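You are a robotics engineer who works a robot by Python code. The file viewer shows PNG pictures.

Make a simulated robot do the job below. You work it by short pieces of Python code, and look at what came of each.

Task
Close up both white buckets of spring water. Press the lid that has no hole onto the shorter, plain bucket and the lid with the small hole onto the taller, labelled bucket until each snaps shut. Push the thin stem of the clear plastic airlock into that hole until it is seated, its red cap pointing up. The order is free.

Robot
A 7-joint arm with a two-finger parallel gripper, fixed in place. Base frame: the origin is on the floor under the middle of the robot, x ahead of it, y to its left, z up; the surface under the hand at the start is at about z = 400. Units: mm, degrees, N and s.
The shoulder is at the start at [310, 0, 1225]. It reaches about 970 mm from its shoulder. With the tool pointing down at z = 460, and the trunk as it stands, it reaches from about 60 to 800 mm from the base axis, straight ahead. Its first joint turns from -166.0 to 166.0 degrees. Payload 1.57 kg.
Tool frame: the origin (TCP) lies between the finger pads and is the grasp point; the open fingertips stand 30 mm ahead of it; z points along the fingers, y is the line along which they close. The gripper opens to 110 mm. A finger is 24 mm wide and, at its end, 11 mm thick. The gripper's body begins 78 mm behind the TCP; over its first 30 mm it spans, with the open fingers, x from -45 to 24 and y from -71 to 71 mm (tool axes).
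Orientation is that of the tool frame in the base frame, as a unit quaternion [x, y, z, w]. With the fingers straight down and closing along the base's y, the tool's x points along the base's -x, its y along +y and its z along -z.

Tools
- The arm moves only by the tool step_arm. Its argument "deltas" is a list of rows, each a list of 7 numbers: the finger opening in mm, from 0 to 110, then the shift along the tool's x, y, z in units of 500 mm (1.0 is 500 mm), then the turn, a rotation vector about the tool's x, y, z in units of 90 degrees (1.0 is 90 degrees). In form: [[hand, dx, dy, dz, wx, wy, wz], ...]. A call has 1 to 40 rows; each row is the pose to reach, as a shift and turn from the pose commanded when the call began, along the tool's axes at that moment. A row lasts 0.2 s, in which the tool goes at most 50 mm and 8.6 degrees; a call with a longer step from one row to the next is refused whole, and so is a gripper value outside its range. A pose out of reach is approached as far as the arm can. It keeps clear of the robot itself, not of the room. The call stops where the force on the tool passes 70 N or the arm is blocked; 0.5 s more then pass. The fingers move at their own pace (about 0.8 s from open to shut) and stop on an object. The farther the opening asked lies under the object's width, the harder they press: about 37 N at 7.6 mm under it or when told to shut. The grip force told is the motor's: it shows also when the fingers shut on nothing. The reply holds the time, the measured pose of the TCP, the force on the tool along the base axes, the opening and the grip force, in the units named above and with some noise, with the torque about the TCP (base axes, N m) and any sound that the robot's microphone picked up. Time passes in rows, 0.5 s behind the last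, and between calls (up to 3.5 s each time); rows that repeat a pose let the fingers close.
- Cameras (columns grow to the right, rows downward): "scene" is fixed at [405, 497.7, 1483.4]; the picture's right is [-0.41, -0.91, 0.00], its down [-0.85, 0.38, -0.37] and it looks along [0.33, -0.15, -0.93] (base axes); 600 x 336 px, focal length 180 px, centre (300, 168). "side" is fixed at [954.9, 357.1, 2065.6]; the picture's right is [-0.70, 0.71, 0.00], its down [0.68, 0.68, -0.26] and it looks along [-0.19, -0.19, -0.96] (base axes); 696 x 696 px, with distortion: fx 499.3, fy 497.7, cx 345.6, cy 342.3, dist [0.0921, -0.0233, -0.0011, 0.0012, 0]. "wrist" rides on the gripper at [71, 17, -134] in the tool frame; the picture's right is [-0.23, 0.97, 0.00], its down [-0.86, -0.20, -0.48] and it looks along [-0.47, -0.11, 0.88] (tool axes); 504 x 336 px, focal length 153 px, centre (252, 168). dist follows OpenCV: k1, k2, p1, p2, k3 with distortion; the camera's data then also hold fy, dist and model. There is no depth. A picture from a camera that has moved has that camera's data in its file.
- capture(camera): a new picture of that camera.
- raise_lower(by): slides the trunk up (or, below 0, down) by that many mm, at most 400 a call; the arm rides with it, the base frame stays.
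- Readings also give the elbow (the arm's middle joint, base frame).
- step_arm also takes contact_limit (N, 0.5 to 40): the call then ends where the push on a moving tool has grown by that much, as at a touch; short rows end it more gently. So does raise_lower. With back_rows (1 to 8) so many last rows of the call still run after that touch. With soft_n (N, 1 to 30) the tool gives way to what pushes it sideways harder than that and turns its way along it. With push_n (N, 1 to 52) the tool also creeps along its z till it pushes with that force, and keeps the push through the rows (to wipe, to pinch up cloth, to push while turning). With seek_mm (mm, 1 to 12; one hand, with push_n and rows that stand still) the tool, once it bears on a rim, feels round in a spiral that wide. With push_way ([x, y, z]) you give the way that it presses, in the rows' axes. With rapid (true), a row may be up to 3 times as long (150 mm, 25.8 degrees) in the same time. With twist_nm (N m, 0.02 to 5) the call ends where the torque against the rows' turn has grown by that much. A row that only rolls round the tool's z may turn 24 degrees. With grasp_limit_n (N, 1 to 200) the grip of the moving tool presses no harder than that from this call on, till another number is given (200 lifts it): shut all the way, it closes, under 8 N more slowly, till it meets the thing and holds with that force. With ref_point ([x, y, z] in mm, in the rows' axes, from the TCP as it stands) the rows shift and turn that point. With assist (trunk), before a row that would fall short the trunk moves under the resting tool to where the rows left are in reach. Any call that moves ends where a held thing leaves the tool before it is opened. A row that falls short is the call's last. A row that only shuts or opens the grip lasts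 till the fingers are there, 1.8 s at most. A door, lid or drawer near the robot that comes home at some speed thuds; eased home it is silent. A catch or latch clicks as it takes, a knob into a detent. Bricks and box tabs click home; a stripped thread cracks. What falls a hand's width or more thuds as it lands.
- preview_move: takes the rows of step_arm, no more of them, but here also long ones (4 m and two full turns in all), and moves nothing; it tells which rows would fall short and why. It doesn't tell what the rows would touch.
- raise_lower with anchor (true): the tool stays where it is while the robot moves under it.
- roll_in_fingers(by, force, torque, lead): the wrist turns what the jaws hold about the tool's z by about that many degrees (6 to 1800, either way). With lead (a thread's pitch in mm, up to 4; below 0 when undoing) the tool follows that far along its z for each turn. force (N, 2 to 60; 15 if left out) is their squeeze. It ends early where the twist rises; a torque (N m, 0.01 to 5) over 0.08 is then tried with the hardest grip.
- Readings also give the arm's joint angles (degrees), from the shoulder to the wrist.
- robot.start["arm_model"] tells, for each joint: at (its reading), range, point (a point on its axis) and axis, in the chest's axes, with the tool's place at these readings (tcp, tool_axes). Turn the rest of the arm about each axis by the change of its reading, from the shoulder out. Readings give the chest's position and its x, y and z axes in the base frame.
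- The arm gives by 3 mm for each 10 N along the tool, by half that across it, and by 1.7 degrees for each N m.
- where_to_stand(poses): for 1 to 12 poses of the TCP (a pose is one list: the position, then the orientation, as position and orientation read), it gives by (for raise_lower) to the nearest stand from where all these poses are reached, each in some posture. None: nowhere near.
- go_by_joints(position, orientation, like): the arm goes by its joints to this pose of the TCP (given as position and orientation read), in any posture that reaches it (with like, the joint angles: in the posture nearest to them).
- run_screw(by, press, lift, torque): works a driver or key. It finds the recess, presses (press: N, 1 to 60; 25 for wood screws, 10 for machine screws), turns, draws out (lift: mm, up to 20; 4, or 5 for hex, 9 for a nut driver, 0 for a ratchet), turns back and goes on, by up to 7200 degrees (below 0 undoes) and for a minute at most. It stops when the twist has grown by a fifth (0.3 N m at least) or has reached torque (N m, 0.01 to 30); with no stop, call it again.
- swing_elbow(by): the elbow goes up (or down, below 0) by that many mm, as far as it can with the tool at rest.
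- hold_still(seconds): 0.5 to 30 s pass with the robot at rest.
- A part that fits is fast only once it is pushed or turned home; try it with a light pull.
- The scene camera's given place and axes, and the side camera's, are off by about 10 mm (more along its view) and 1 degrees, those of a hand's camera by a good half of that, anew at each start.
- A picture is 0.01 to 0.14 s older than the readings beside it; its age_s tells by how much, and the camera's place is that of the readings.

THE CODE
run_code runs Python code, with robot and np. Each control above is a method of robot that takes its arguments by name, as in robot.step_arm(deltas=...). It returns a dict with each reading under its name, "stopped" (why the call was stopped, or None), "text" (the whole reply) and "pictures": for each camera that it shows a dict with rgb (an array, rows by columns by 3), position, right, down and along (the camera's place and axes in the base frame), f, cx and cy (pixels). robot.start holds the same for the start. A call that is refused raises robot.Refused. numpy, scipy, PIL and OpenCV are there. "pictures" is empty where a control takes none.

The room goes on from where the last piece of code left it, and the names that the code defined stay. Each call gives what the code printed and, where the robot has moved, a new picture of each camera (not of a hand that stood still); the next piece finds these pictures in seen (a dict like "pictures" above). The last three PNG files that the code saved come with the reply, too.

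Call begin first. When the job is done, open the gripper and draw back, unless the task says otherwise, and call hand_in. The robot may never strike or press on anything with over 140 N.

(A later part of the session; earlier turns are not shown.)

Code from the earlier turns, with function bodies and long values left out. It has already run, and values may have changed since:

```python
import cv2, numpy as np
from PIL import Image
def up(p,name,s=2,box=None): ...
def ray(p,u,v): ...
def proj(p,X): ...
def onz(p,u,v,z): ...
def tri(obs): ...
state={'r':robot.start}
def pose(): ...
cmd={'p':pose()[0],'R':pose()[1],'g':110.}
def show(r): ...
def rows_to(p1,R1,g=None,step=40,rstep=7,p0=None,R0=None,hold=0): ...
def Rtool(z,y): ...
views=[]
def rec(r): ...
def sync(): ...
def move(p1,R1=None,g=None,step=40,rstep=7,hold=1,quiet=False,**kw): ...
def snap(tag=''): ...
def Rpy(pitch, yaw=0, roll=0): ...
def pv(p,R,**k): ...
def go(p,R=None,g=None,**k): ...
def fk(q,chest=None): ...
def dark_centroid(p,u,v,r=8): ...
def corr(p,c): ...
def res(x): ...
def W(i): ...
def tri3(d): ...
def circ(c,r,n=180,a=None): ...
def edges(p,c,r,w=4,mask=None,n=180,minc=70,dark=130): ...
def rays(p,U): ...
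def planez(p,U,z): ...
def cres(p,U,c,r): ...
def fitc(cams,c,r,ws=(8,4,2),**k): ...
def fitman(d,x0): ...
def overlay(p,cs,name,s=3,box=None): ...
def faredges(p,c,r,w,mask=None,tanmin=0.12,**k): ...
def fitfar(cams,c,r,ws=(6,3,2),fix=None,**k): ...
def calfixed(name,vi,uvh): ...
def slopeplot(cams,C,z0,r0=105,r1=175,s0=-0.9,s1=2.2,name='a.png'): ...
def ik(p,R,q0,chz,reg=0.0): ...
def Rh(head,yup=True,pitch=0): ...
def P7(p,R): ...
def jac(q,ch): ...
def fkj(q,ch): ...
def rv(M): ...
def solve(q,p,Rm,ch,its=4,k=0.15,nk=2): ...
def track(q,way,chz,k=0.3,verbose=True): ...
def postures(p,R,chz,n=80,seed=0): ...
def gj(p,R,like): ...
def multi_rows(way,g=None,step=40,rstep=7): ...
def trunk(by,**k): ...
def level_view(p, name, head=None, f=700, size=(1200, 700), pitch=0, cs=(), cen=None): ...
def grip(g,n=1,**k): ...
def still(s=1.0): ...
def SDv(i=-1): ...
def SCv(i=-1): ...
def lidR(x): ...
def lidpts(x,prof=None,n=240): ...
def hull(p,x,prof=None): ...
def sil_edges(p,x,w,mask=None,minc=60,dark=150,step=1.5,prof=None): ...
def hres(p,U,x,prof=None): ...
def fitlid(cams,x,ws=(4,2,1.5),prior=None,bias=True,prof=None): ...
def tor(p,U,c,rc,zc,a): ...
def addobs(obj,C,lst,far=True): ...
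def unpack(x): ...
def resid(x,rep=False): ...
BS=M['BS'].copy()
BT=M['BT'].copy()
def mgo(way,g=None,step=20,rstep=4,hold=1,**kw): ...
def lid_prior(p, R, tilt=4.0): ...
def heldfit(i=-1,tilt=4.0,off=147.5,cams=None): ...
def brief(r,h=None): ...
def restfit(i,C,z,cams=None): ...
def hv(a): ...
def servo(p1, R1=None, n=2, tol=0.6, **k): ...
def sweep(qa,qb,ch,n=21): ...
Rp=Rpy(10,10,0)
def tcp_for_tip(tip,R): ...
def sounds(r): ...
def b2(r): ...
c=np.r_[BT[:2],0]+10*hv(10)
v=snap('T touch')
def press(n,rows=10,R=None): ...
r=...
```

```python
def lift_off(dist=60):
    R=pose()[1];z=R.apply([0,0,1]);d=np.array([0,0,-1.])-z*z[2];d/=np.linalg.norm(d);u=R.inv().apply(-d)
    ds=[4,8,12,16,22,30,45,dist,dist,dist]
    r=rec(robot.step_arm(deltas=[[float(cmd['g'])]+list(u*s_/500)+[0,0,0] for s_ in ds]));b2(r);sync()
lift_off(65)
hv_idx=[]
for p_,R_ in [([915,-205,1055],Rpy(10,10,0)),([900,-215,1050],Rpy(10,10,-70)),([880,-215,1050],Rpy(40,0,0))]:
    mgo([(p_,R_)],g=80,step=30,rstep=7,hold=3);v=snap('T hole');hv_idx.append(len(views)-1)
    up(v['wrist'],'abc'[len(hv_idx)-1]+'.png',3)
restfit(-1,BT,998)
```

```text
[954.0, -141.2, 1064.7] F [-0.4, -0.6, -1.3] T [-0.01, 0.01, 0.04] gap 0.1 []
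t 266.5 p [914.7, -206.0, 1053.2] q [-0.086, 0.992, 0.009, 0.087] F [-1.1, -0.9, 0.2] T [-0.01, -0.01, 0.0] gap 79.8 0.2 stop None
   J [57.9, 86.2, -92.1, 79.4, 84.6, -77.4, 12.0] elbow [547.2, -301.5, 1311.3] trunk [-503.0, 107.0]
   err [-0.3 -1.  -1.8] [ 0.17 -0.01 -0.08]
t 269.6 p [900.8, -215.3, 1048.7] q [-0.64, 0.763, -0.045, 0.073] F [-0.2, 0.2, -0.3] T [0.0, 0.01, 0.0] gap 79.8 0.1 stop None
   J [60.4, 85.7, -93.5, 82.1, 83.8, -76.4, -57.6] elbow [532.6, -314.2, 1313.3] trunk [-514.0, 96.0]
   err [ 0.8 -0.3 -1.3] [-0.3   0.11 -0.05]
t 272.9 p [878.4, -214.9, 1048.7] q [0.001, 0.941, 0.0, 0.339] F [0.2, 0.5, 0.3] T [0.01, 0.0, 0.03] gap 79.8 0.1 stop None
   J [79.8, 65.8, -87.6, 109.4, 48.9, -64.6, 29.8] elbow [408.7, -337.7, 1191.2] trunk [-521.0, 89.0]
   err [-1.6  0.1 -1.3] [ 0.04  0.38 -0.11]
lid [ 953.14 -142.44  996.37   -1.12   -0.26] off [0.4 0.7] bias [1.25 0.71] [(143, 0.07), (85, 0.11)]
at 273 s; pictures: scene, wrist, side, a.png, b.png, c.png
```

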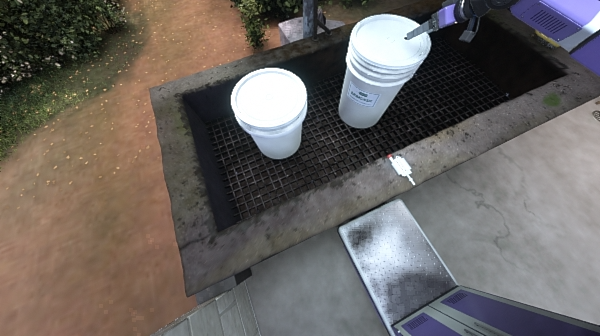

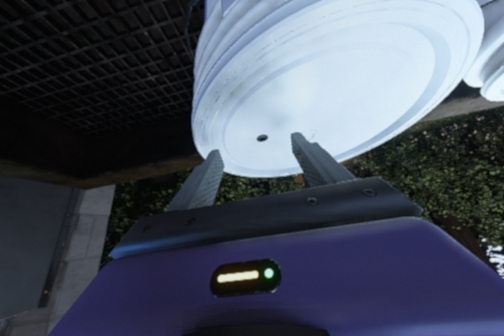

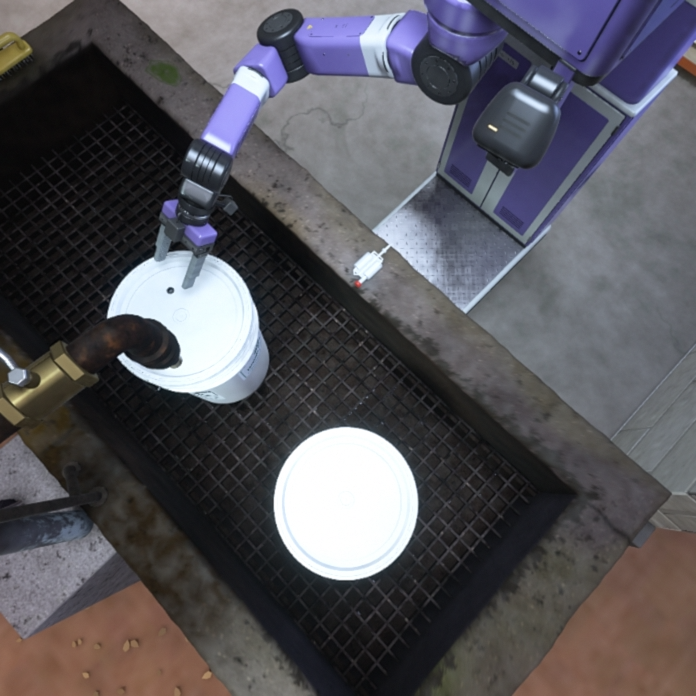

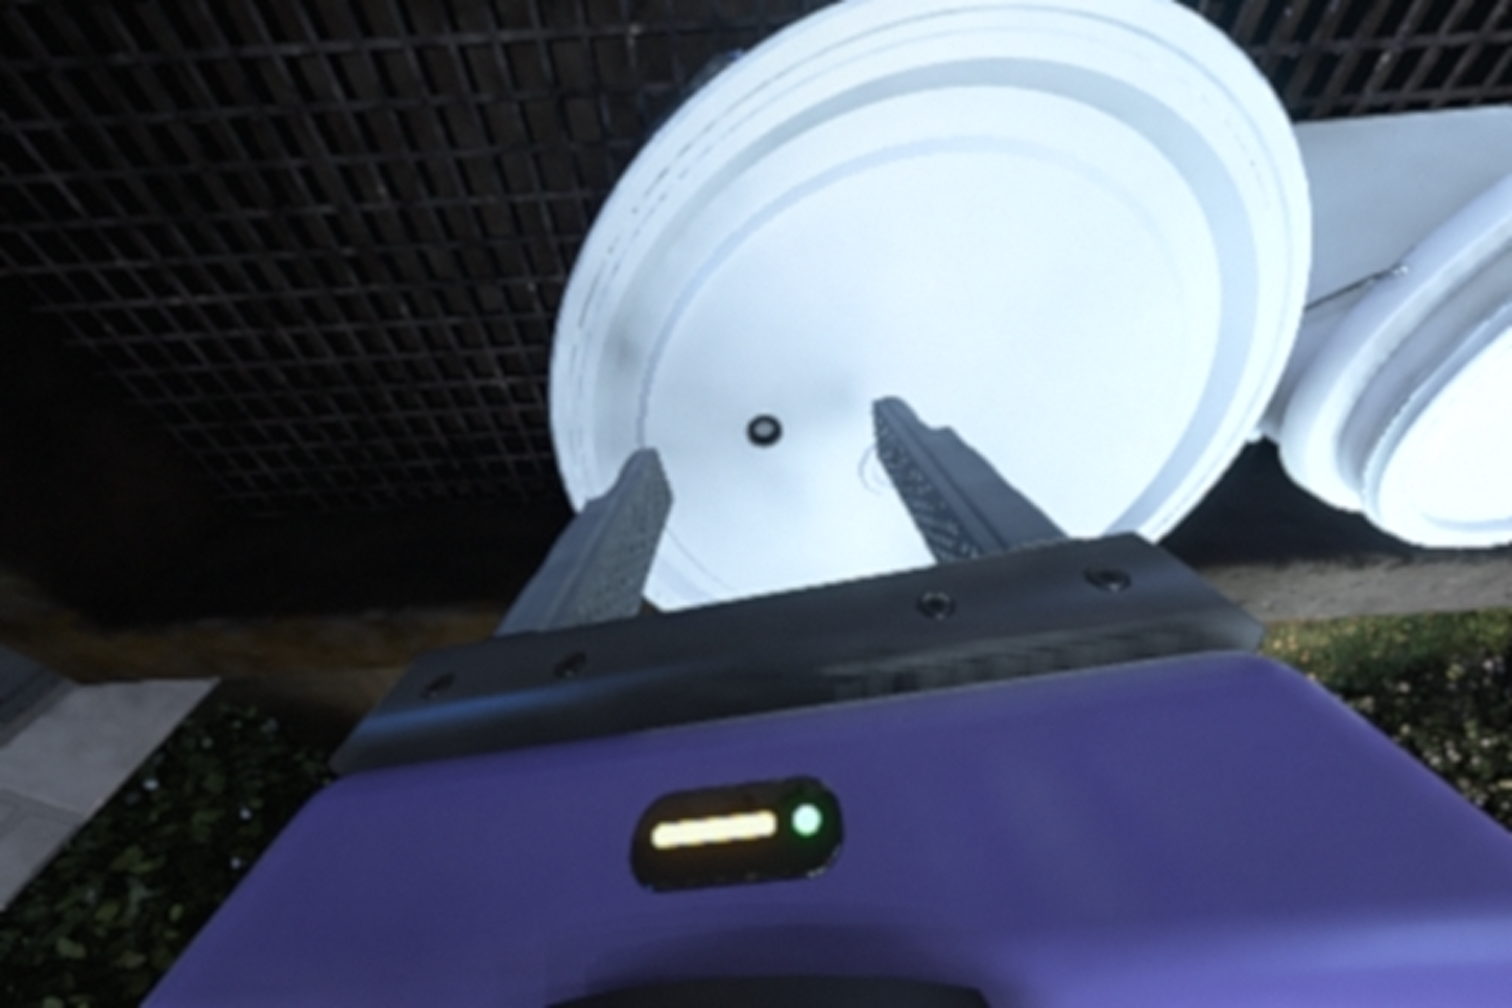

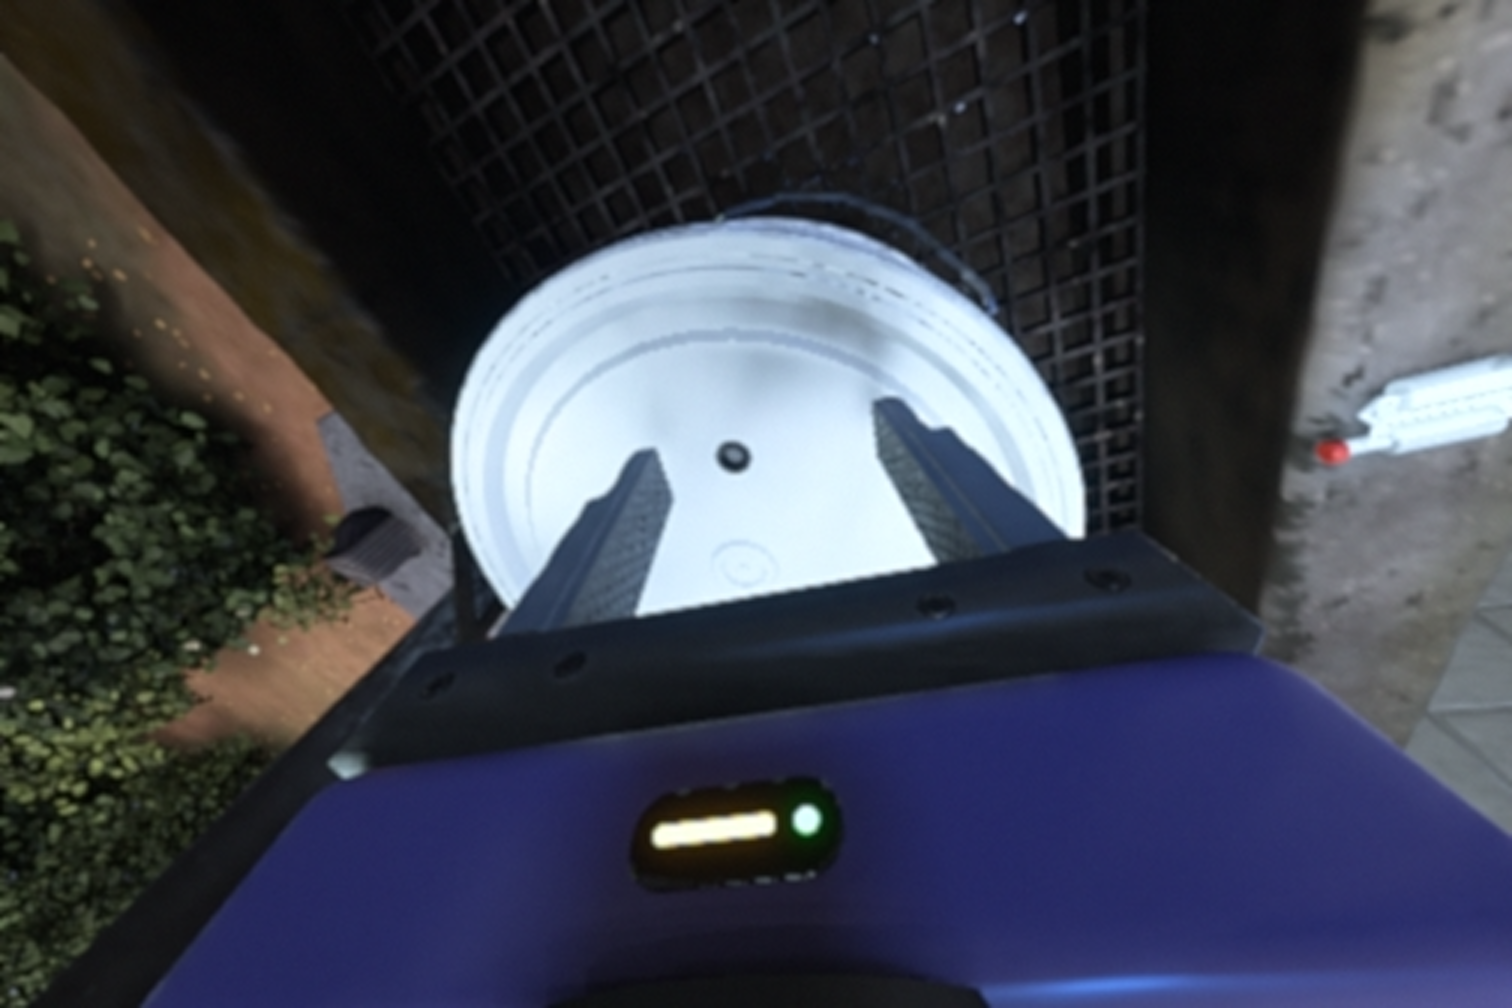

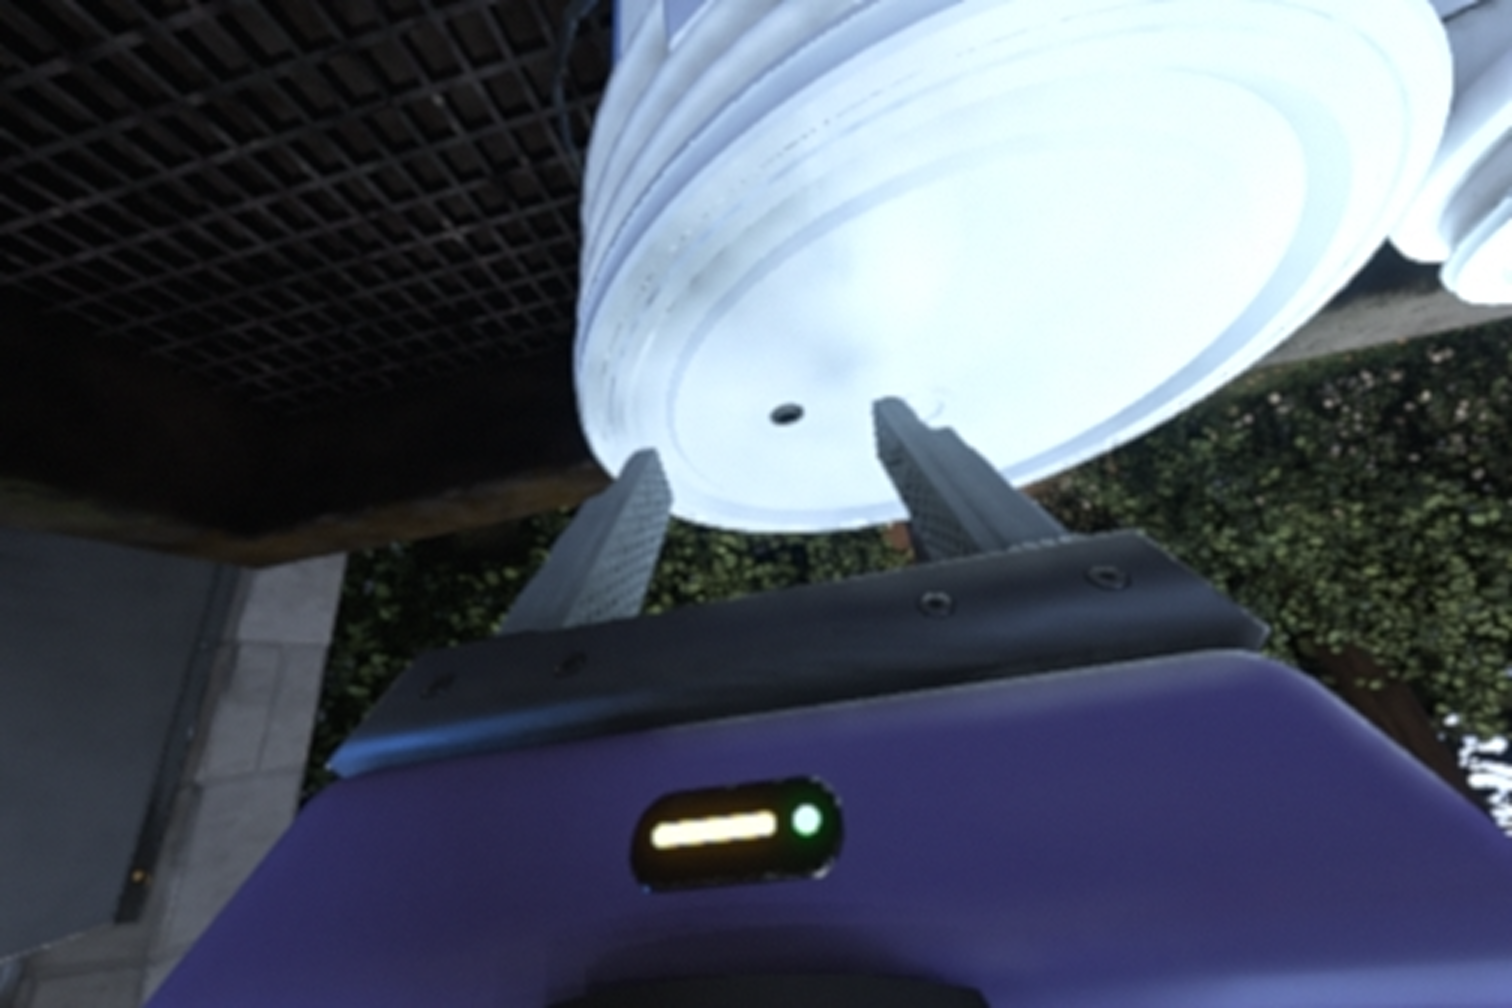

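```python
def blob_center(p,u,v,r=9):
    # centre of the filled dark ring
    im=p['rgb'].astype(float).mean(2);u0,v0=int(u),int(v);w=im[v0-r:v0+r+1,u0-r:u0+r+1]
    W8=cv2.resize(w,None,fx=8,fy=8,interpolation=cv2.INTER_CUBIC);bg=np.median(np.r_[w[0],w[-1],w[:,0],w[:,-1]])
    m=(W8<(bg+w.min())/2).astype(np.uint8);cs,_=cv2.findContours(m,cv2.RETR_EXTERNAL,cv2.CHAIN_APPROX_NONE);c=max(cs,key=cv2.contourArea)
    (x,y),(a,b),an=cv2.fitEllipse(c);return u0-r+(x+.5)/8,v0-r+(y+.5)/8,a/8,b/8
ob=[]
for i,(a,b) in zip(hv_idx,[(764,430),(734,457),(787,413)]):
    u,v_,a_,b_=blob_center(W(i),a/3,b/3);ob.append((W(i),u,v_));print(u,v_,a_,b_)
HOLE=tri(ob);print(HOLE)
u,v_,_,_=blob_center(SDv(hv_idx[-1]),170.5,290.5,6);print(tri(ob+[(SDv(hv_idx[-1]),u,v_)]))
HOLE=HOLE[0]
Rs=Rpy(20,31,0)
mgo([([760,-150,1090],Rpy(25,0,0)),([760,150,1060],Rpy(20,20,0))],g=0,step=35)
r=rec(robot.raise_lower(by=-90,anchor=True));show(r)
c=np.r_[BS[:2],0]+10*hv(31)
mgo([([850,330,1010],Rs),(tcp_for_tip(c+[0,0,945],Rs),Rs)],step=25)
v=snap('S press above');restfit(-1,BS,910)
```

```text
254.80466270446777 143.65927028656006 10.040343284606934 11.327714920043945
244.54315662384033 152.38536548614502 9.61279296875 10.935284614562988
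262.3390007019043 138.29574966430664 5.613364219665527 10.46387767791748
(array([ 927.9, -207.6,  994.3]), [array([-0.1,  0.3]), array([ 0.2, -0.4]), array([0.3, 0. ])])
(array([ 929.3, -207.3,  992.8]), [array([0.1, 0.6]), array([-0.4, -0.4]), array([ 0.4, -0.4]), array([ 0.2, -0.3])])
t 276.2 p [759.1, 148.9, 1056.2] q [-0.17, 0.971, 0.031, 0.167] F [0.0, 0.0, -0.6] T [0.03, -0.02, -0.02] gap 0.2 28.8 stop None
   J [40.6, 70.8, -88.2, 126.2, 57.7, -93.4, 61.3] elbow [605.4, -206.0, 1222.6] trunk [-521.0, 89.0]
   err [-0.9 -1.1 -3.8] [ 0.03  0.49 -0.1 ]
t 278.3 p [759.0, 146.7, 1057.6] q [-0.17, 0.971, 0.032, 0.168] F [0.3, 0.2, -0.5] T [0.02, 0.04, 0.0] gap 0.2 28.8 stop None
   J [38.0, 78.5, -77.1, 127.0, 70.0, -98.7, 63.3] elbow [632.4, -200.4, 1188.0] trunk [-431.0, 179.0]
t 282.7 p [974.7, 392.1, 968.4] q [-0.264, 0.949, 0.046, 0.165] F [0.7, -0.6, -0.3] T [0.01, 0.0, -0.03] gap 0.2 28.7 stop None
   J [-8.8, 79.8, -77.1, 47.3, 65.6, -74.3, 24.6] elbow [676.8, 95.7, 1196.1] trunk [-431.0, 179.0]
   err [-0.1 -4.7 -4.8] [-0.13  0.24  0.09]
lid [973.92 397.31 909.39  -0.85   0.01] off [-1.1  0.3] bias [0.76 0.53] [(277, 0.06), (69, 0.18)]
at 283 s; pictures: scene, wrist, side
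```

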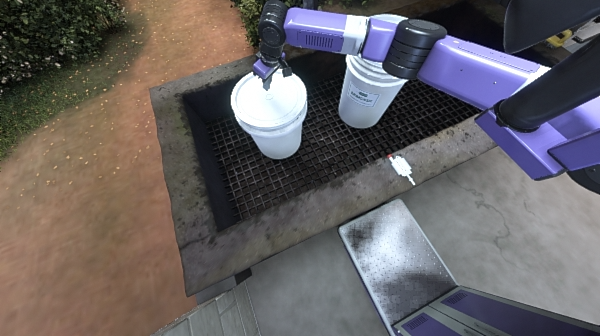

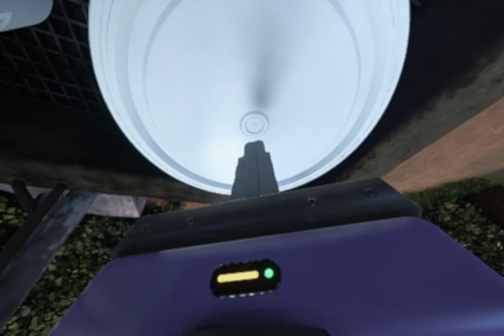

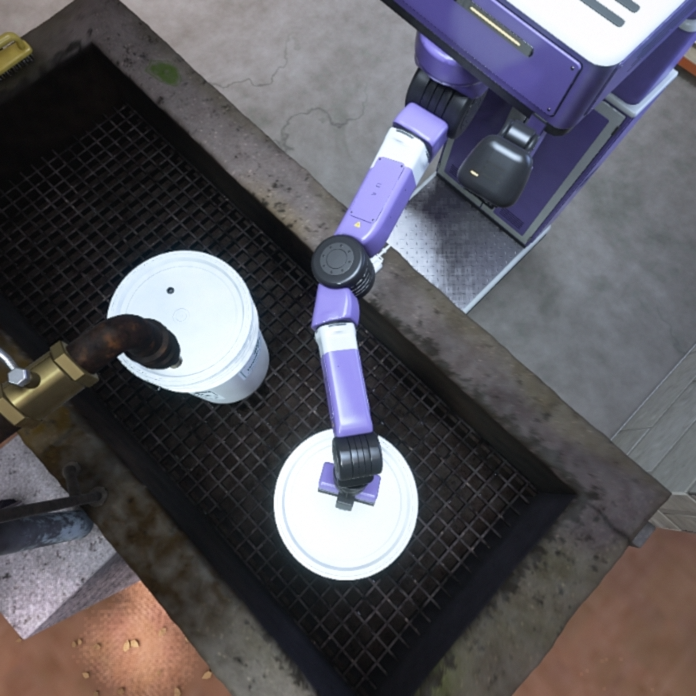

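```python
sync()
r=move(tcp_for_tip(c+[0,0,917],Rs),Rs,step=10,quiet=True,contact_limit=5);b2(r)
if not r['stopped']:
    r=move(tcp_for_tip(c+[0,0,897],Rs),Rs,step=1.5,quiet=True,contact_limit=4);b2(r)
def press(n,rows=10,lean=0.0):
    R=pose()[1];z=R.apply([0,0,1]);d=np.array([0,0,-1.])+lean*np.r_[z[:2],0];d/=np.linalg.norm(d);state['pd']=d
    r=rec(robot.step_arm(deltas=[[float(cmd['g']),0,0,0,0,0,0]]*rows,push_n=n,push_way=[float(a) for a in R.inv().apply(d)]));b2(r);sync();return r
if r['stopped']:
    for n in (20,40,52):
        r=press(n,12)
        if sounds(r):break
```

```text
[973.8, 400.4, 945.3] F [0.8, -1.4, 0.2] T [0.01, 0.0, 0.03] gap 0.2 []
!!  time_s: 286.8
position: [974.1, 398.5, 935.5]
orientation: [-0.264, 0.949, 0.046, 0.165]
wrist_force: [0.2, 0.1, 0.8]
wrist_torque: [-0.02, 0.0, -0.01]
finger_gap: 0.2
finger_force: 28.6
joint angles: [-10.7, 78.8, -79.8, 43.6, 67.0, -70.6, 23.9]
elbow: [671.8, 106.3, 1180.1]
joints allow a turn about the tool's z of: [150.0, -190.0]
trunk travel left (down, up): [-425.0, 185.0]
chest position: [311.3, -0.1, 1249.2]
chest axes: [[1.0, 0.0, -0.0008], [0.0, 1.0, -0.0007], [0.0008, 0.0007, 1.0]]
stopped in row 11: the force on the tool changed by as much as was asked; the commanded pose now lies on the row's line, as far along as the tool got
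[974.1, 398.5, 935.5] F [0.2, 0.1, 0.8] T [-0.02, 0.0, -0.01] gap 0.2 ["stopped in row 11: the force on the tool changed by as much as was asked; the commanded pose now lies on the row's line, as far along as the tool got"]
[974.5, 399.7, 934.1] F [-0.3, -2.4, 19.7] T [-0.09, 0.06, 0.0] gap 0.2 []
[974.5, 399.6, 933.9] F [-3.9, -5.3, 39.5] T [-0.22, 0.16, -0.03] gap 0.2 []
[975.8, 399.7, 935.2] F [-3.2, -6.1, 51.4] T [-0.19, 0.14, 0.0] gap 0.2 ['heard: snap']
at 295 s; pictures: scene, wrist, side
```

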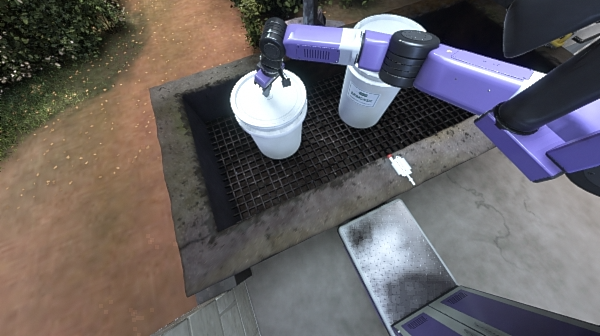

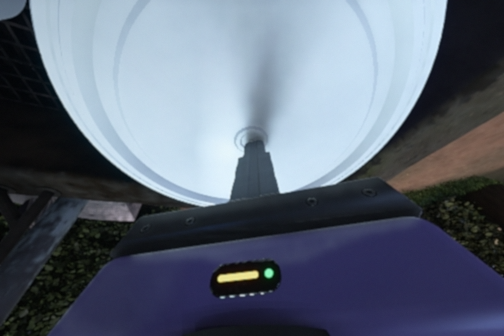

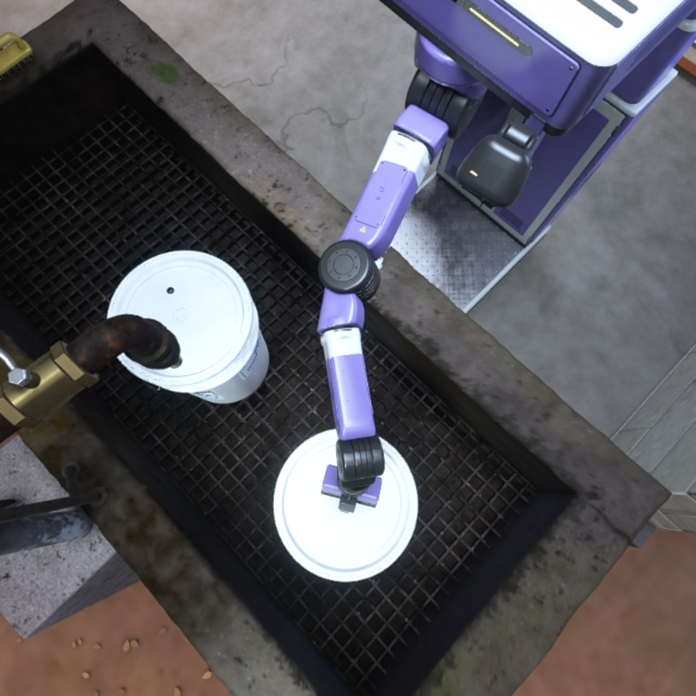

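```python
def lift_off(dist=60):
    R=pose()[1];u=R.inv().apply(-state['pd'])
    ds=[4,8,12,16,22,30,45,dist,dist,dist]
    r=rec(robot.step_arm(deltas=[[float(cmd['g'])]+list(u*s_/500)+[0,0,0] for s_ in ds]));b2(r);sync()
lift_off(70)
mgo([([760,270,1020],Rpy(15,20,0))],g=90,step=35)
v=snap('after S');restfit(-1,BS,910);restfit(-1,BT,998)
def ortho(p,x0,x1,y0,y1,z,s=6):
    xs=np.arange(x0,x1,1/s)+.5/s;ys=np.arange(y1,y0,-1/s)-.5/s;X,Y=np.meshgrid(xs,ys)
    U=proj(p,np.c_[X.ravel(),Y.ravel(),np.full(X.size,z)])
    im=cv2.remap(np.ascontiguousarray(p['rgb']),(U[:,0]-.5).reshape(X.shape).astype(np.float32),(U[:,1]-.5).reshape(X.shape).astype(np.float32),cv2.INTER_CUBIC)
    for x in range(int(np.ceil(x0/10)*10),int(x1),10):
        cv2.putText(im,str(x),(int((x-x0)*s)-14,12),0,0.4,(255,255,0))
        for y in range(int(np.ceil(y0/10)*10),int(y1),10):cv2.circle(im,(int((x-x0)*s),int((y1-y)*s)),1,(255,0,0),-1)
    for y in range(int(np.ceil(y0/10)*10),int(y1),10):cv2.putText(im,str(y),(0,int((y1-y)*s)+4),0,0.4,(255,255,0))
    return im
Image.fromarray(np.vstack([ortho(W(i),390,580,-35,55,789) for i in (14,15)])).save('a.png')
print('tip',tri3({13:(271,231),14:(638,110),15:(577,462)}))
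print('collar',tri3({13:(310,292),14:(660,190),15:(627,451)}))
print('apex',tri3({13:(424,507),14:(712,463),15:(871,422)}))
```

```text
[974.1, 399.9, 975.8] F [0.2, -0.5, 0.1] T [-0.01, 0.01, -0.04] gap 0.2 []
t 300.0 p [759.6, 270.0, 1020.5] q [-0.172, 0.976, 0.023, 0.131] F [-0.1, 0.7, -0.6] T [0.04, 0.02, 0.01] gap 90.1 0.1 stop None
   J [18.5, 78.0, -79.8, 113.3, 68.0, -99.0, 69.8] elbow [676.6, -83.7, 1177.6] trunk [-425.0, 185.0]
   err [-0.4  0.   0.5] [ 0.09 -0.27 -0.01]
lid [975.9  398.43 910.13  -0.62   0.08] off [0.9 1.5] bias [0.76 0.54] [(310, 0.06), (90, 0.15)]
lid [ 952.86 -135.99 1006.84   -2.23   -0.2 ] off [0.1 7.1] bias [0.59 1.42] [(183, 0.12), (26, 0.2)]
tip (array([410.2,   9.5, 789.6]), [array([0.3, 0.2]), array([ 0. , -0.1]), array([-0.1,  0.1])])
collar (array([434.2,   9.4, 788.9]), [array([0.3, 0. ]), array([0.1, 0.4]), array([-0.3,  0.2])])
apex (array([544.6,  -0.6, 790.3]), [array([0.3, 0.1]), array([0.1, 0.3]), array([-0.5,  0.4])])
at 300 s; pictures: scene, wrist, side, a.png
```

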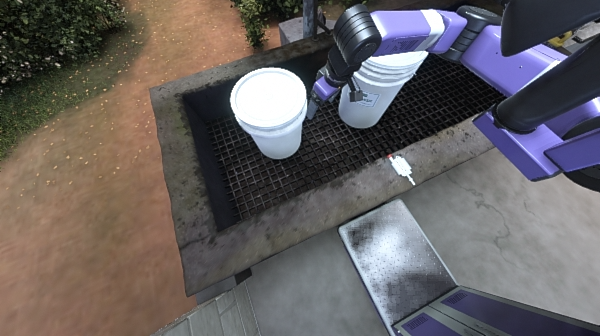

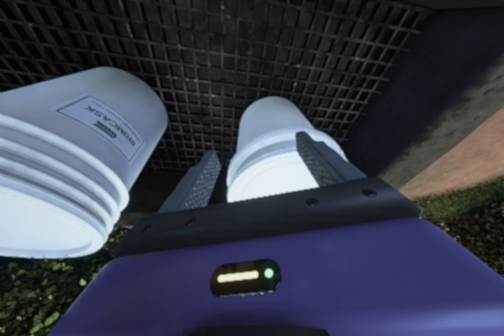

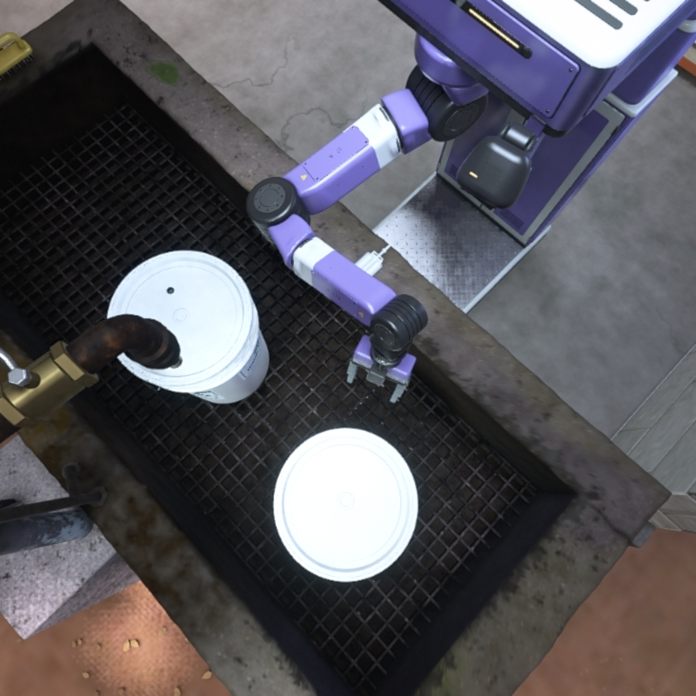

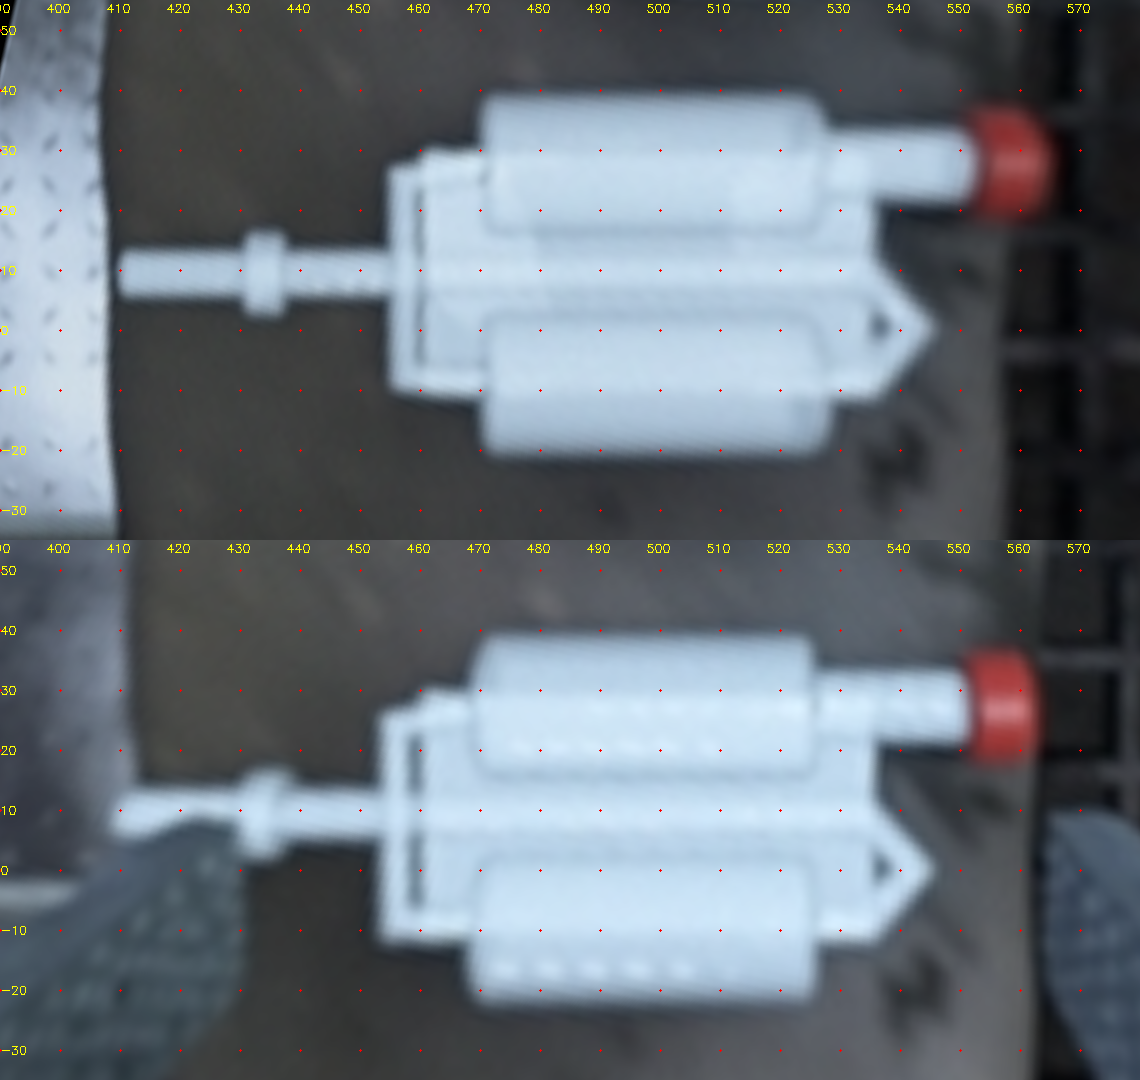

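```python
r=rec(robot.raise_lower(by=150,anchor=True));show(r);sync()
Rg=Rpy(-20,0,0);zg=Rg.apply([0,0,1]);AG=np.array([498,9.4,789.]);pg=AG-23*zg;print(pg)
Ri=Rpy(70,0,0);zi=Ri.apply([0,0,1]);pi_=np.r_[HOLE[:2],HOLE[2]+88]-23*zi;print(pi_)
q=state['r']['joint angles'];chz=state['r']['chest position'][2]
track(q,[([620,80,980],Rpy(-10,0,0)),(pg-70*zg,Rg),(pg,Rg),(pg+[0,0,120],Rg),([680,-150,1080],Rpy(25,0,0)),([780,-207,1140],Ri),(pi_+[0,0,30],Ri),(pi_-[0,0,22],Ri)],chz)
```

```text
t 302.8 p [760.8, 270.5, 1018.5] q [-0.172, 0.976, 0.023, 0.13] F [0.0, 0.6, 0.4] T [0.02, -0.03, 0.0] gap 90.1 0.1 stop None
   J [20.8, 67.3, -93.9, 108.6, 53.2, -87.8, 67.6] elbow [650.1, -88.9, 1246.9] trunk [-575.0, 35.0]
[505.8664633    9.4        810.61293028]
[ 906.28706972 -207.6        1090.1664633 ]
   [620.  80. 980.] q [  50.   68. -108.  125.   72.  -91.   79.] elbow [ 563. -245. 1244.] wrist [ 662.   80. 1219.] err 0.0 margin 22
   [529.80787333   9.4        876.39141373] q [  63.   65. -128.  121.   67.  -82.   68.] elbow [ 488. -287. 1215.] wrist [ 613.    9. 1105.] err 0.0 margin 19
   [505.8664633    9.4        810.61293028] q [  65.   59. -135.  115.   60.  -78.   66.] elbow [ 466. -275. 1180.] wrist [ 589.    9. 1039.] err 0.0 margin 12
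   [505.8664633    9.4        930.61293028] q [  67.   67. -125.  132.   69.  -88.   73.] elbow [ 471. -303. 1226.] wrist [ 589.    9. 1159.] err 0.0 margin 14
   [ 680. -150. 1080.] q [  93.   83. -106.  140.   53.  -69.   53.] elbow [ 329. -379. 1340.] wrist [ 577. -150. 1300.] err 0.0 margin 6
   [ 780. -207. 1140.] q [ 110.   60. -108.  132.   16.  -37.   44.] elbow [ 231. -319. 1199.] wrist [ 552. -207. 1223.] err 0.0 margin 7
   [ 906.28706972 -207.6        1120.1664633 ] q [ 89.  57. -97. 112.  16. -36.  44.] elbow [ 356. -316. 1184.] wrist [ 678. -208. 1203.] err 0.0 margin 18
   [ 906.28706972 -207.6        1068.1664633 ] q [  90.   52. -100.  107.   12.  -30.   42.] elbow [ 349. -295. 1155.] wrist [ 678. -208. 1151.] err 0.0 margin 36
at 303 s; pictures: scene, wrist, side
```

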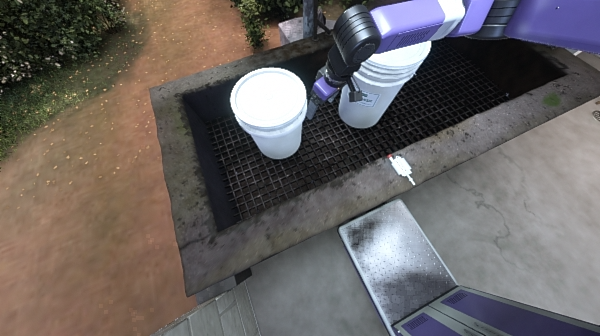

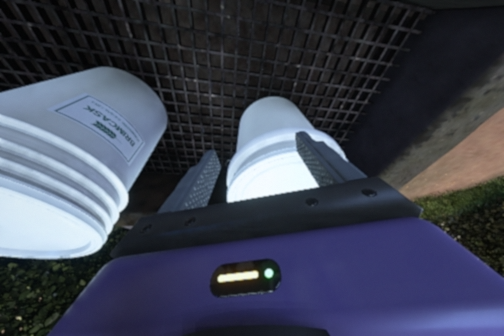

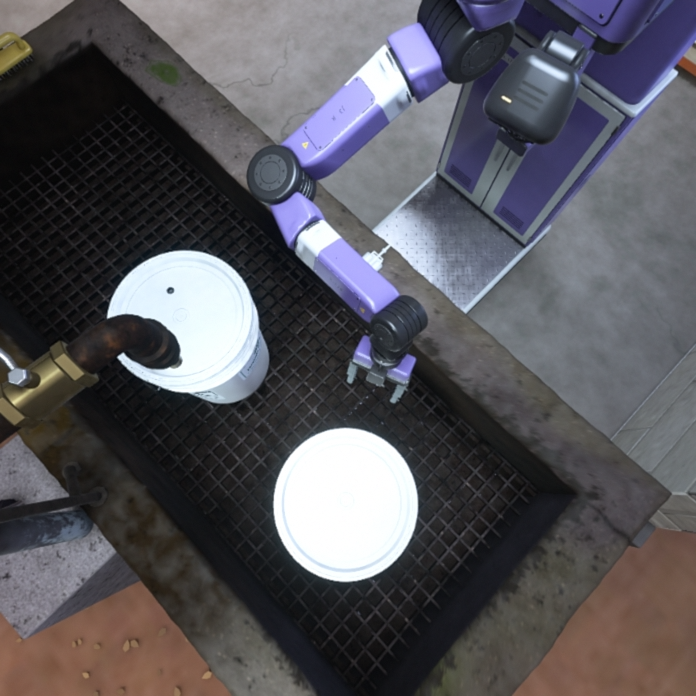

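```python
mgo([([620,80,980],Rpy(-10,0,0)),(pg-50*zg,Rg)],g=84,step=30,hold=3)
state['bias']=np.zeros(3)
r=servo(pg-30*zg,Rg,step=10,contact_limit=5);b2(r)
v=snap('A above');up(v['wrist'],'a.png',3)
Image.fromarray(ortho(W(-1),390,580,-55,75,789)).save('b.png')
```

```text
t 306.5 p [522.0, 7.4, 858.4] q [0.0, 0.985, 0.001, -0.175] F [0.2, 0.7, 0.0] T [-0.01, -0.06, 0.0] gap 83.9 0.1 stop None
   J [69.3, 58.0, -127.5, 119.4, 61.5, -87.7, 63.8] elbow [448.0, -279.7, 1181.3] trunk [-575.0, 35.0]
   err [-1.  -2.   0.8] [ 0.11  0.15 -0.02]
[516.7, 8.1, 838.6] F [0.0, 0.1, -0.1] T [0.03, 0.0, 0.0] gap 83.9 []
at 310 s; pictures: scene, wrist, side, a.png, b.png
```

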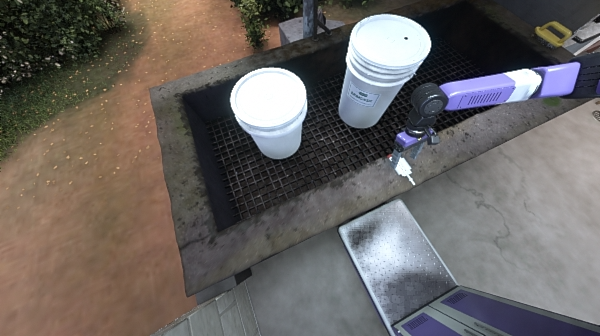

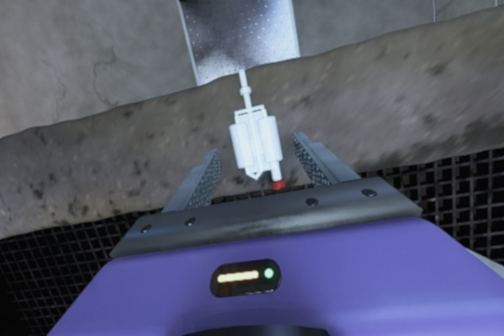

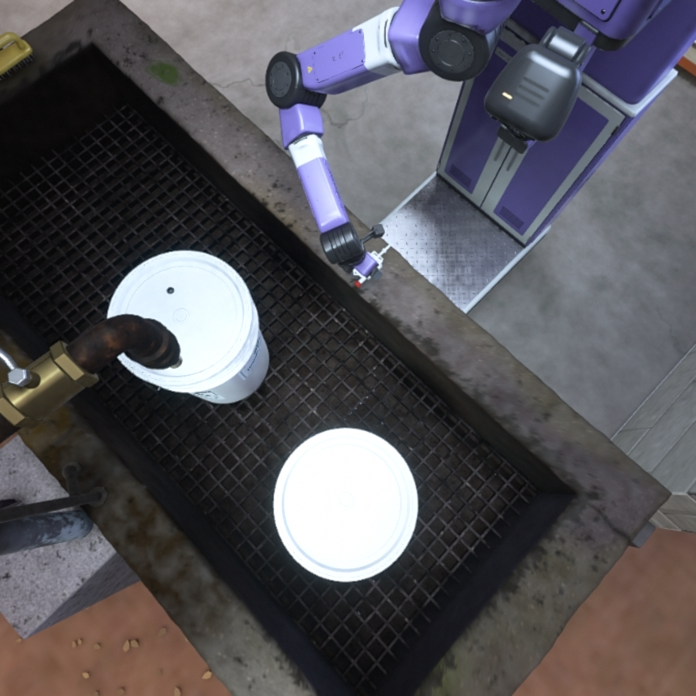

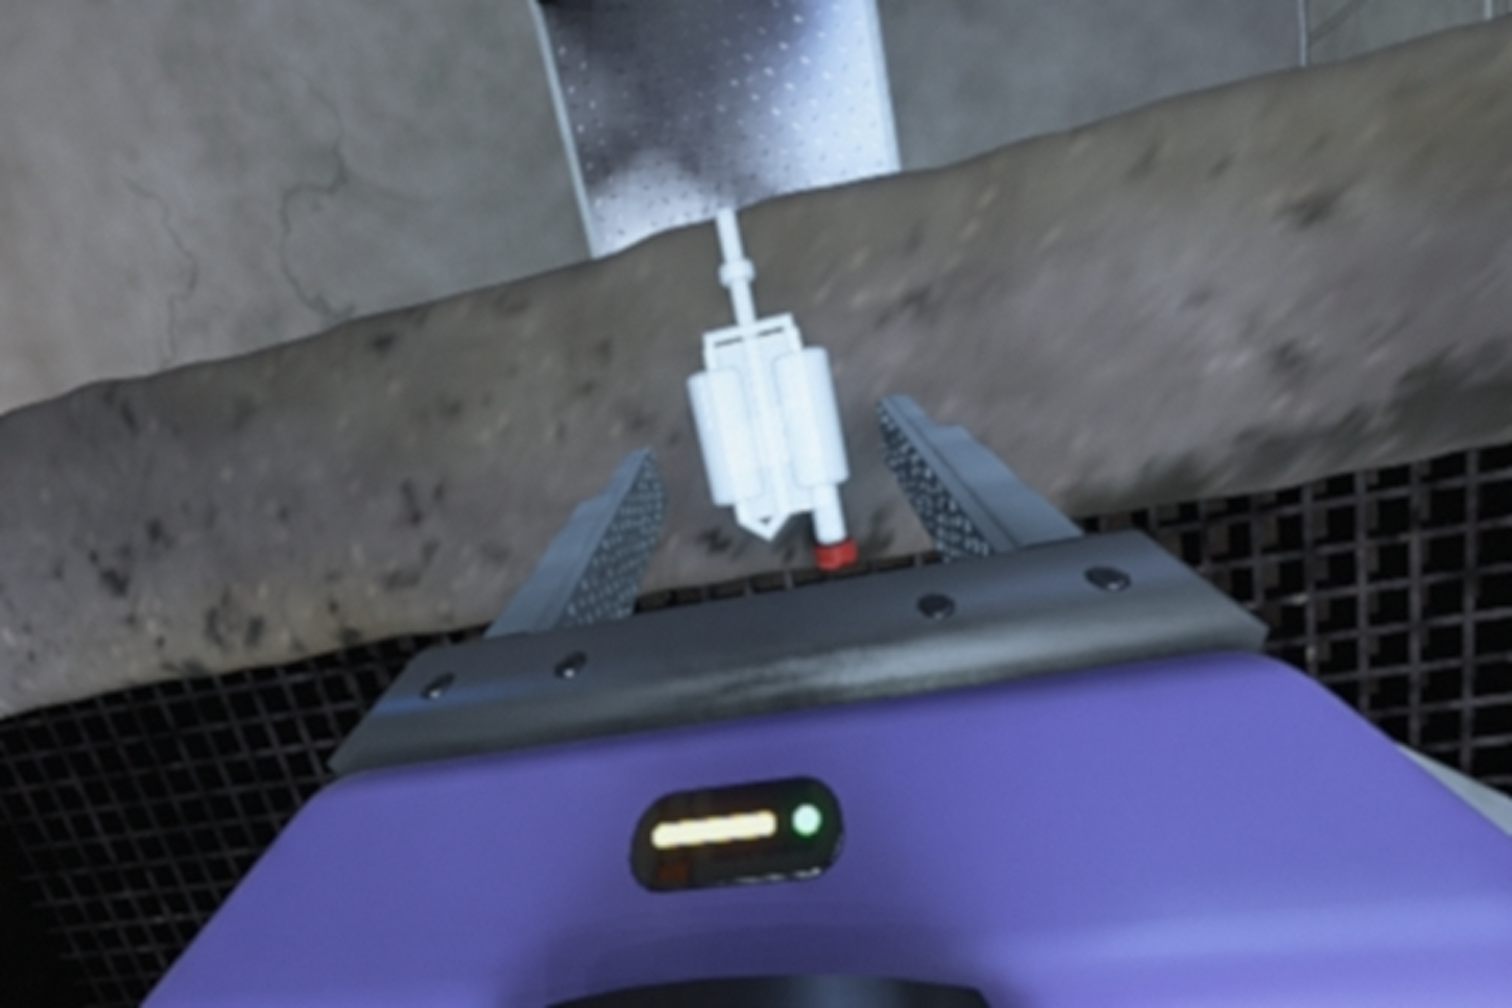

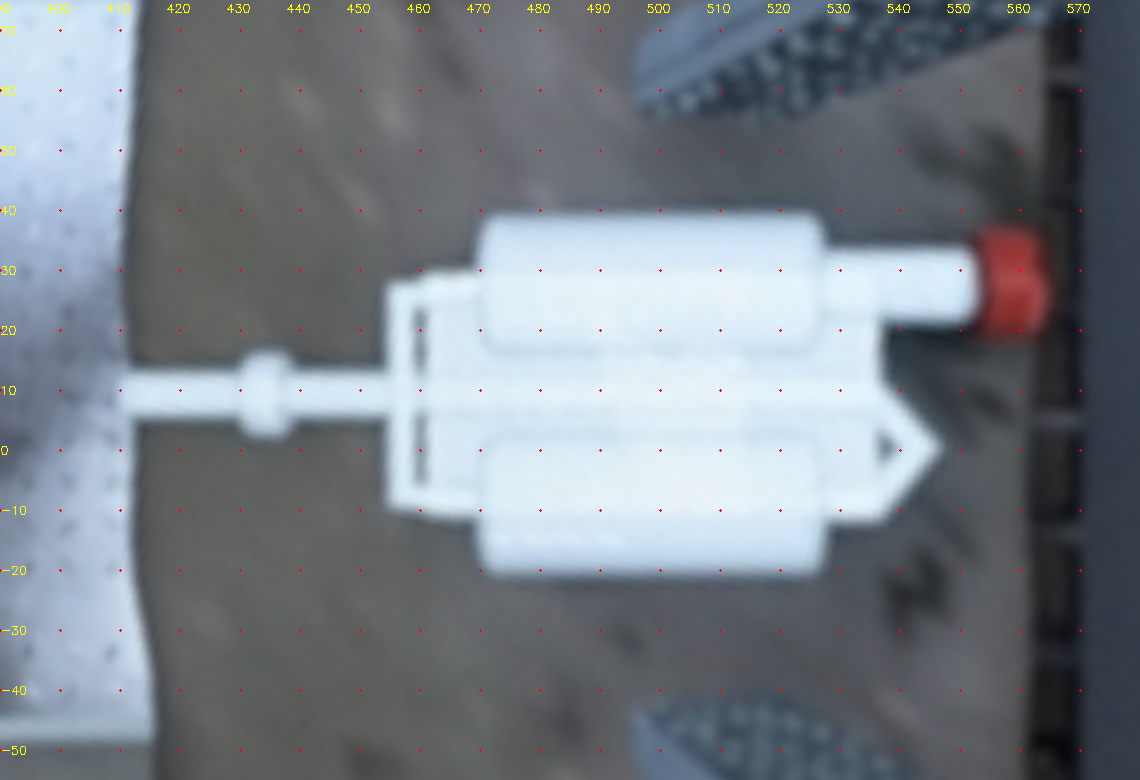

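```python
r=servo(pg+[0,0,2],Rg,g=74,step=5,contact_limit=4);b2(r)
if not r['stopped']:
    r=move(cmd['p']-[0,0,7],Rg,step=1,quiet=True,contact_limit=3);b2(r)
zc=pose()[0][2];sync()
r=servo(np.r_[pg[:2],zc+1.8],Rg,n=2,step=2);b2(r)
grip(64,2)
v=snap('A pre');pre=pose()
grip(0,3)
v=snap('A grasp');gpA=pose();up(v['wrist'],'a.png',3)
Image.fromarray(ortho(W(-1),390,580,-55,75,789)).save('b.png')
```

```text
[505.2, 10.1, 812.6] F [0.5, 0.2, -0.4] T [0.01, 0.01, 0.0] gap 73.8 []
!!  time_s: 316.1
position: [505.7, 9.8, 808.7]
orientation: [0.0, 0.985, 0.001, -0.175]
wrist_force: [-0.8, -0.2, 0.3]
wrist_torque: [0.03, 0.0, 0.01]
finger_gap: 73.8
finger_force: 0.1
joint angles: [70.0, 54.6, -132.9, 113.7, 56.8, -82.9, 62.0]
elbow: [438.0, -268.2, 1157.3]
joints allow a turn about the tool's z of: [150.0, -250.0]
trunk travel left (down, up): [-577.0, 33.0]
chest position: [311.5, -0.2, 1400.5]
chest axes: [[1.0, 0.0, -0.0005], [0.0, 1.0, 0.0002], [0.0005, -0.0002, 1.0]]
stopped in row 7: the force on the tool changed by as much as was asked; the commanded pose now lies on the row's line, as far along as the tool got
[505.7, 9.8, 808.7] F [-0.8, -0.2, 0.3] T [0.03, 0.0, 0.01] gap 73.8 ["stopped in row 7: the force on the tool changed by as much as was asked; the commanded pose now lies on the row's line, as far along as the tool got"]
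[505.2, 7.7, 810.3] F [0.3, -0.1, 0.3] T [0.02, 0.03, -0.03] gap 73.8 []
t 320.0 p [505.6, 7.5, 810.2] q [0.0, 0.985, 0.001, -0.175] F [0.1, 0.4, 1.0] T [0.0, 0.02, 0.03] gap 63.9 0.1 stop None
   J [70.2, 54.8, -132.9, 114.1, 56.9, -83.1, 62.1] elbow [439.3, -270.8, 1160.7] trunk [-577.0, 33.0]
t 321.4 p [505.7, 7.6, 810.4] q [0.001, 0.985, -0.001, -0.171] F [0.3, 0.2, 0.8] T [0.03, -0.01, -0.01] gap 58.6 37.3 stop None
   J [70.2, 54.9, -133.0, 114.3, 56.5, -83.1, 62.3] elbow [439.3, -270.8, 1160.7] trunk [-577.0, 33.0]
at 321 s; pictures: scene, wrist, side, a.png, b.png
```

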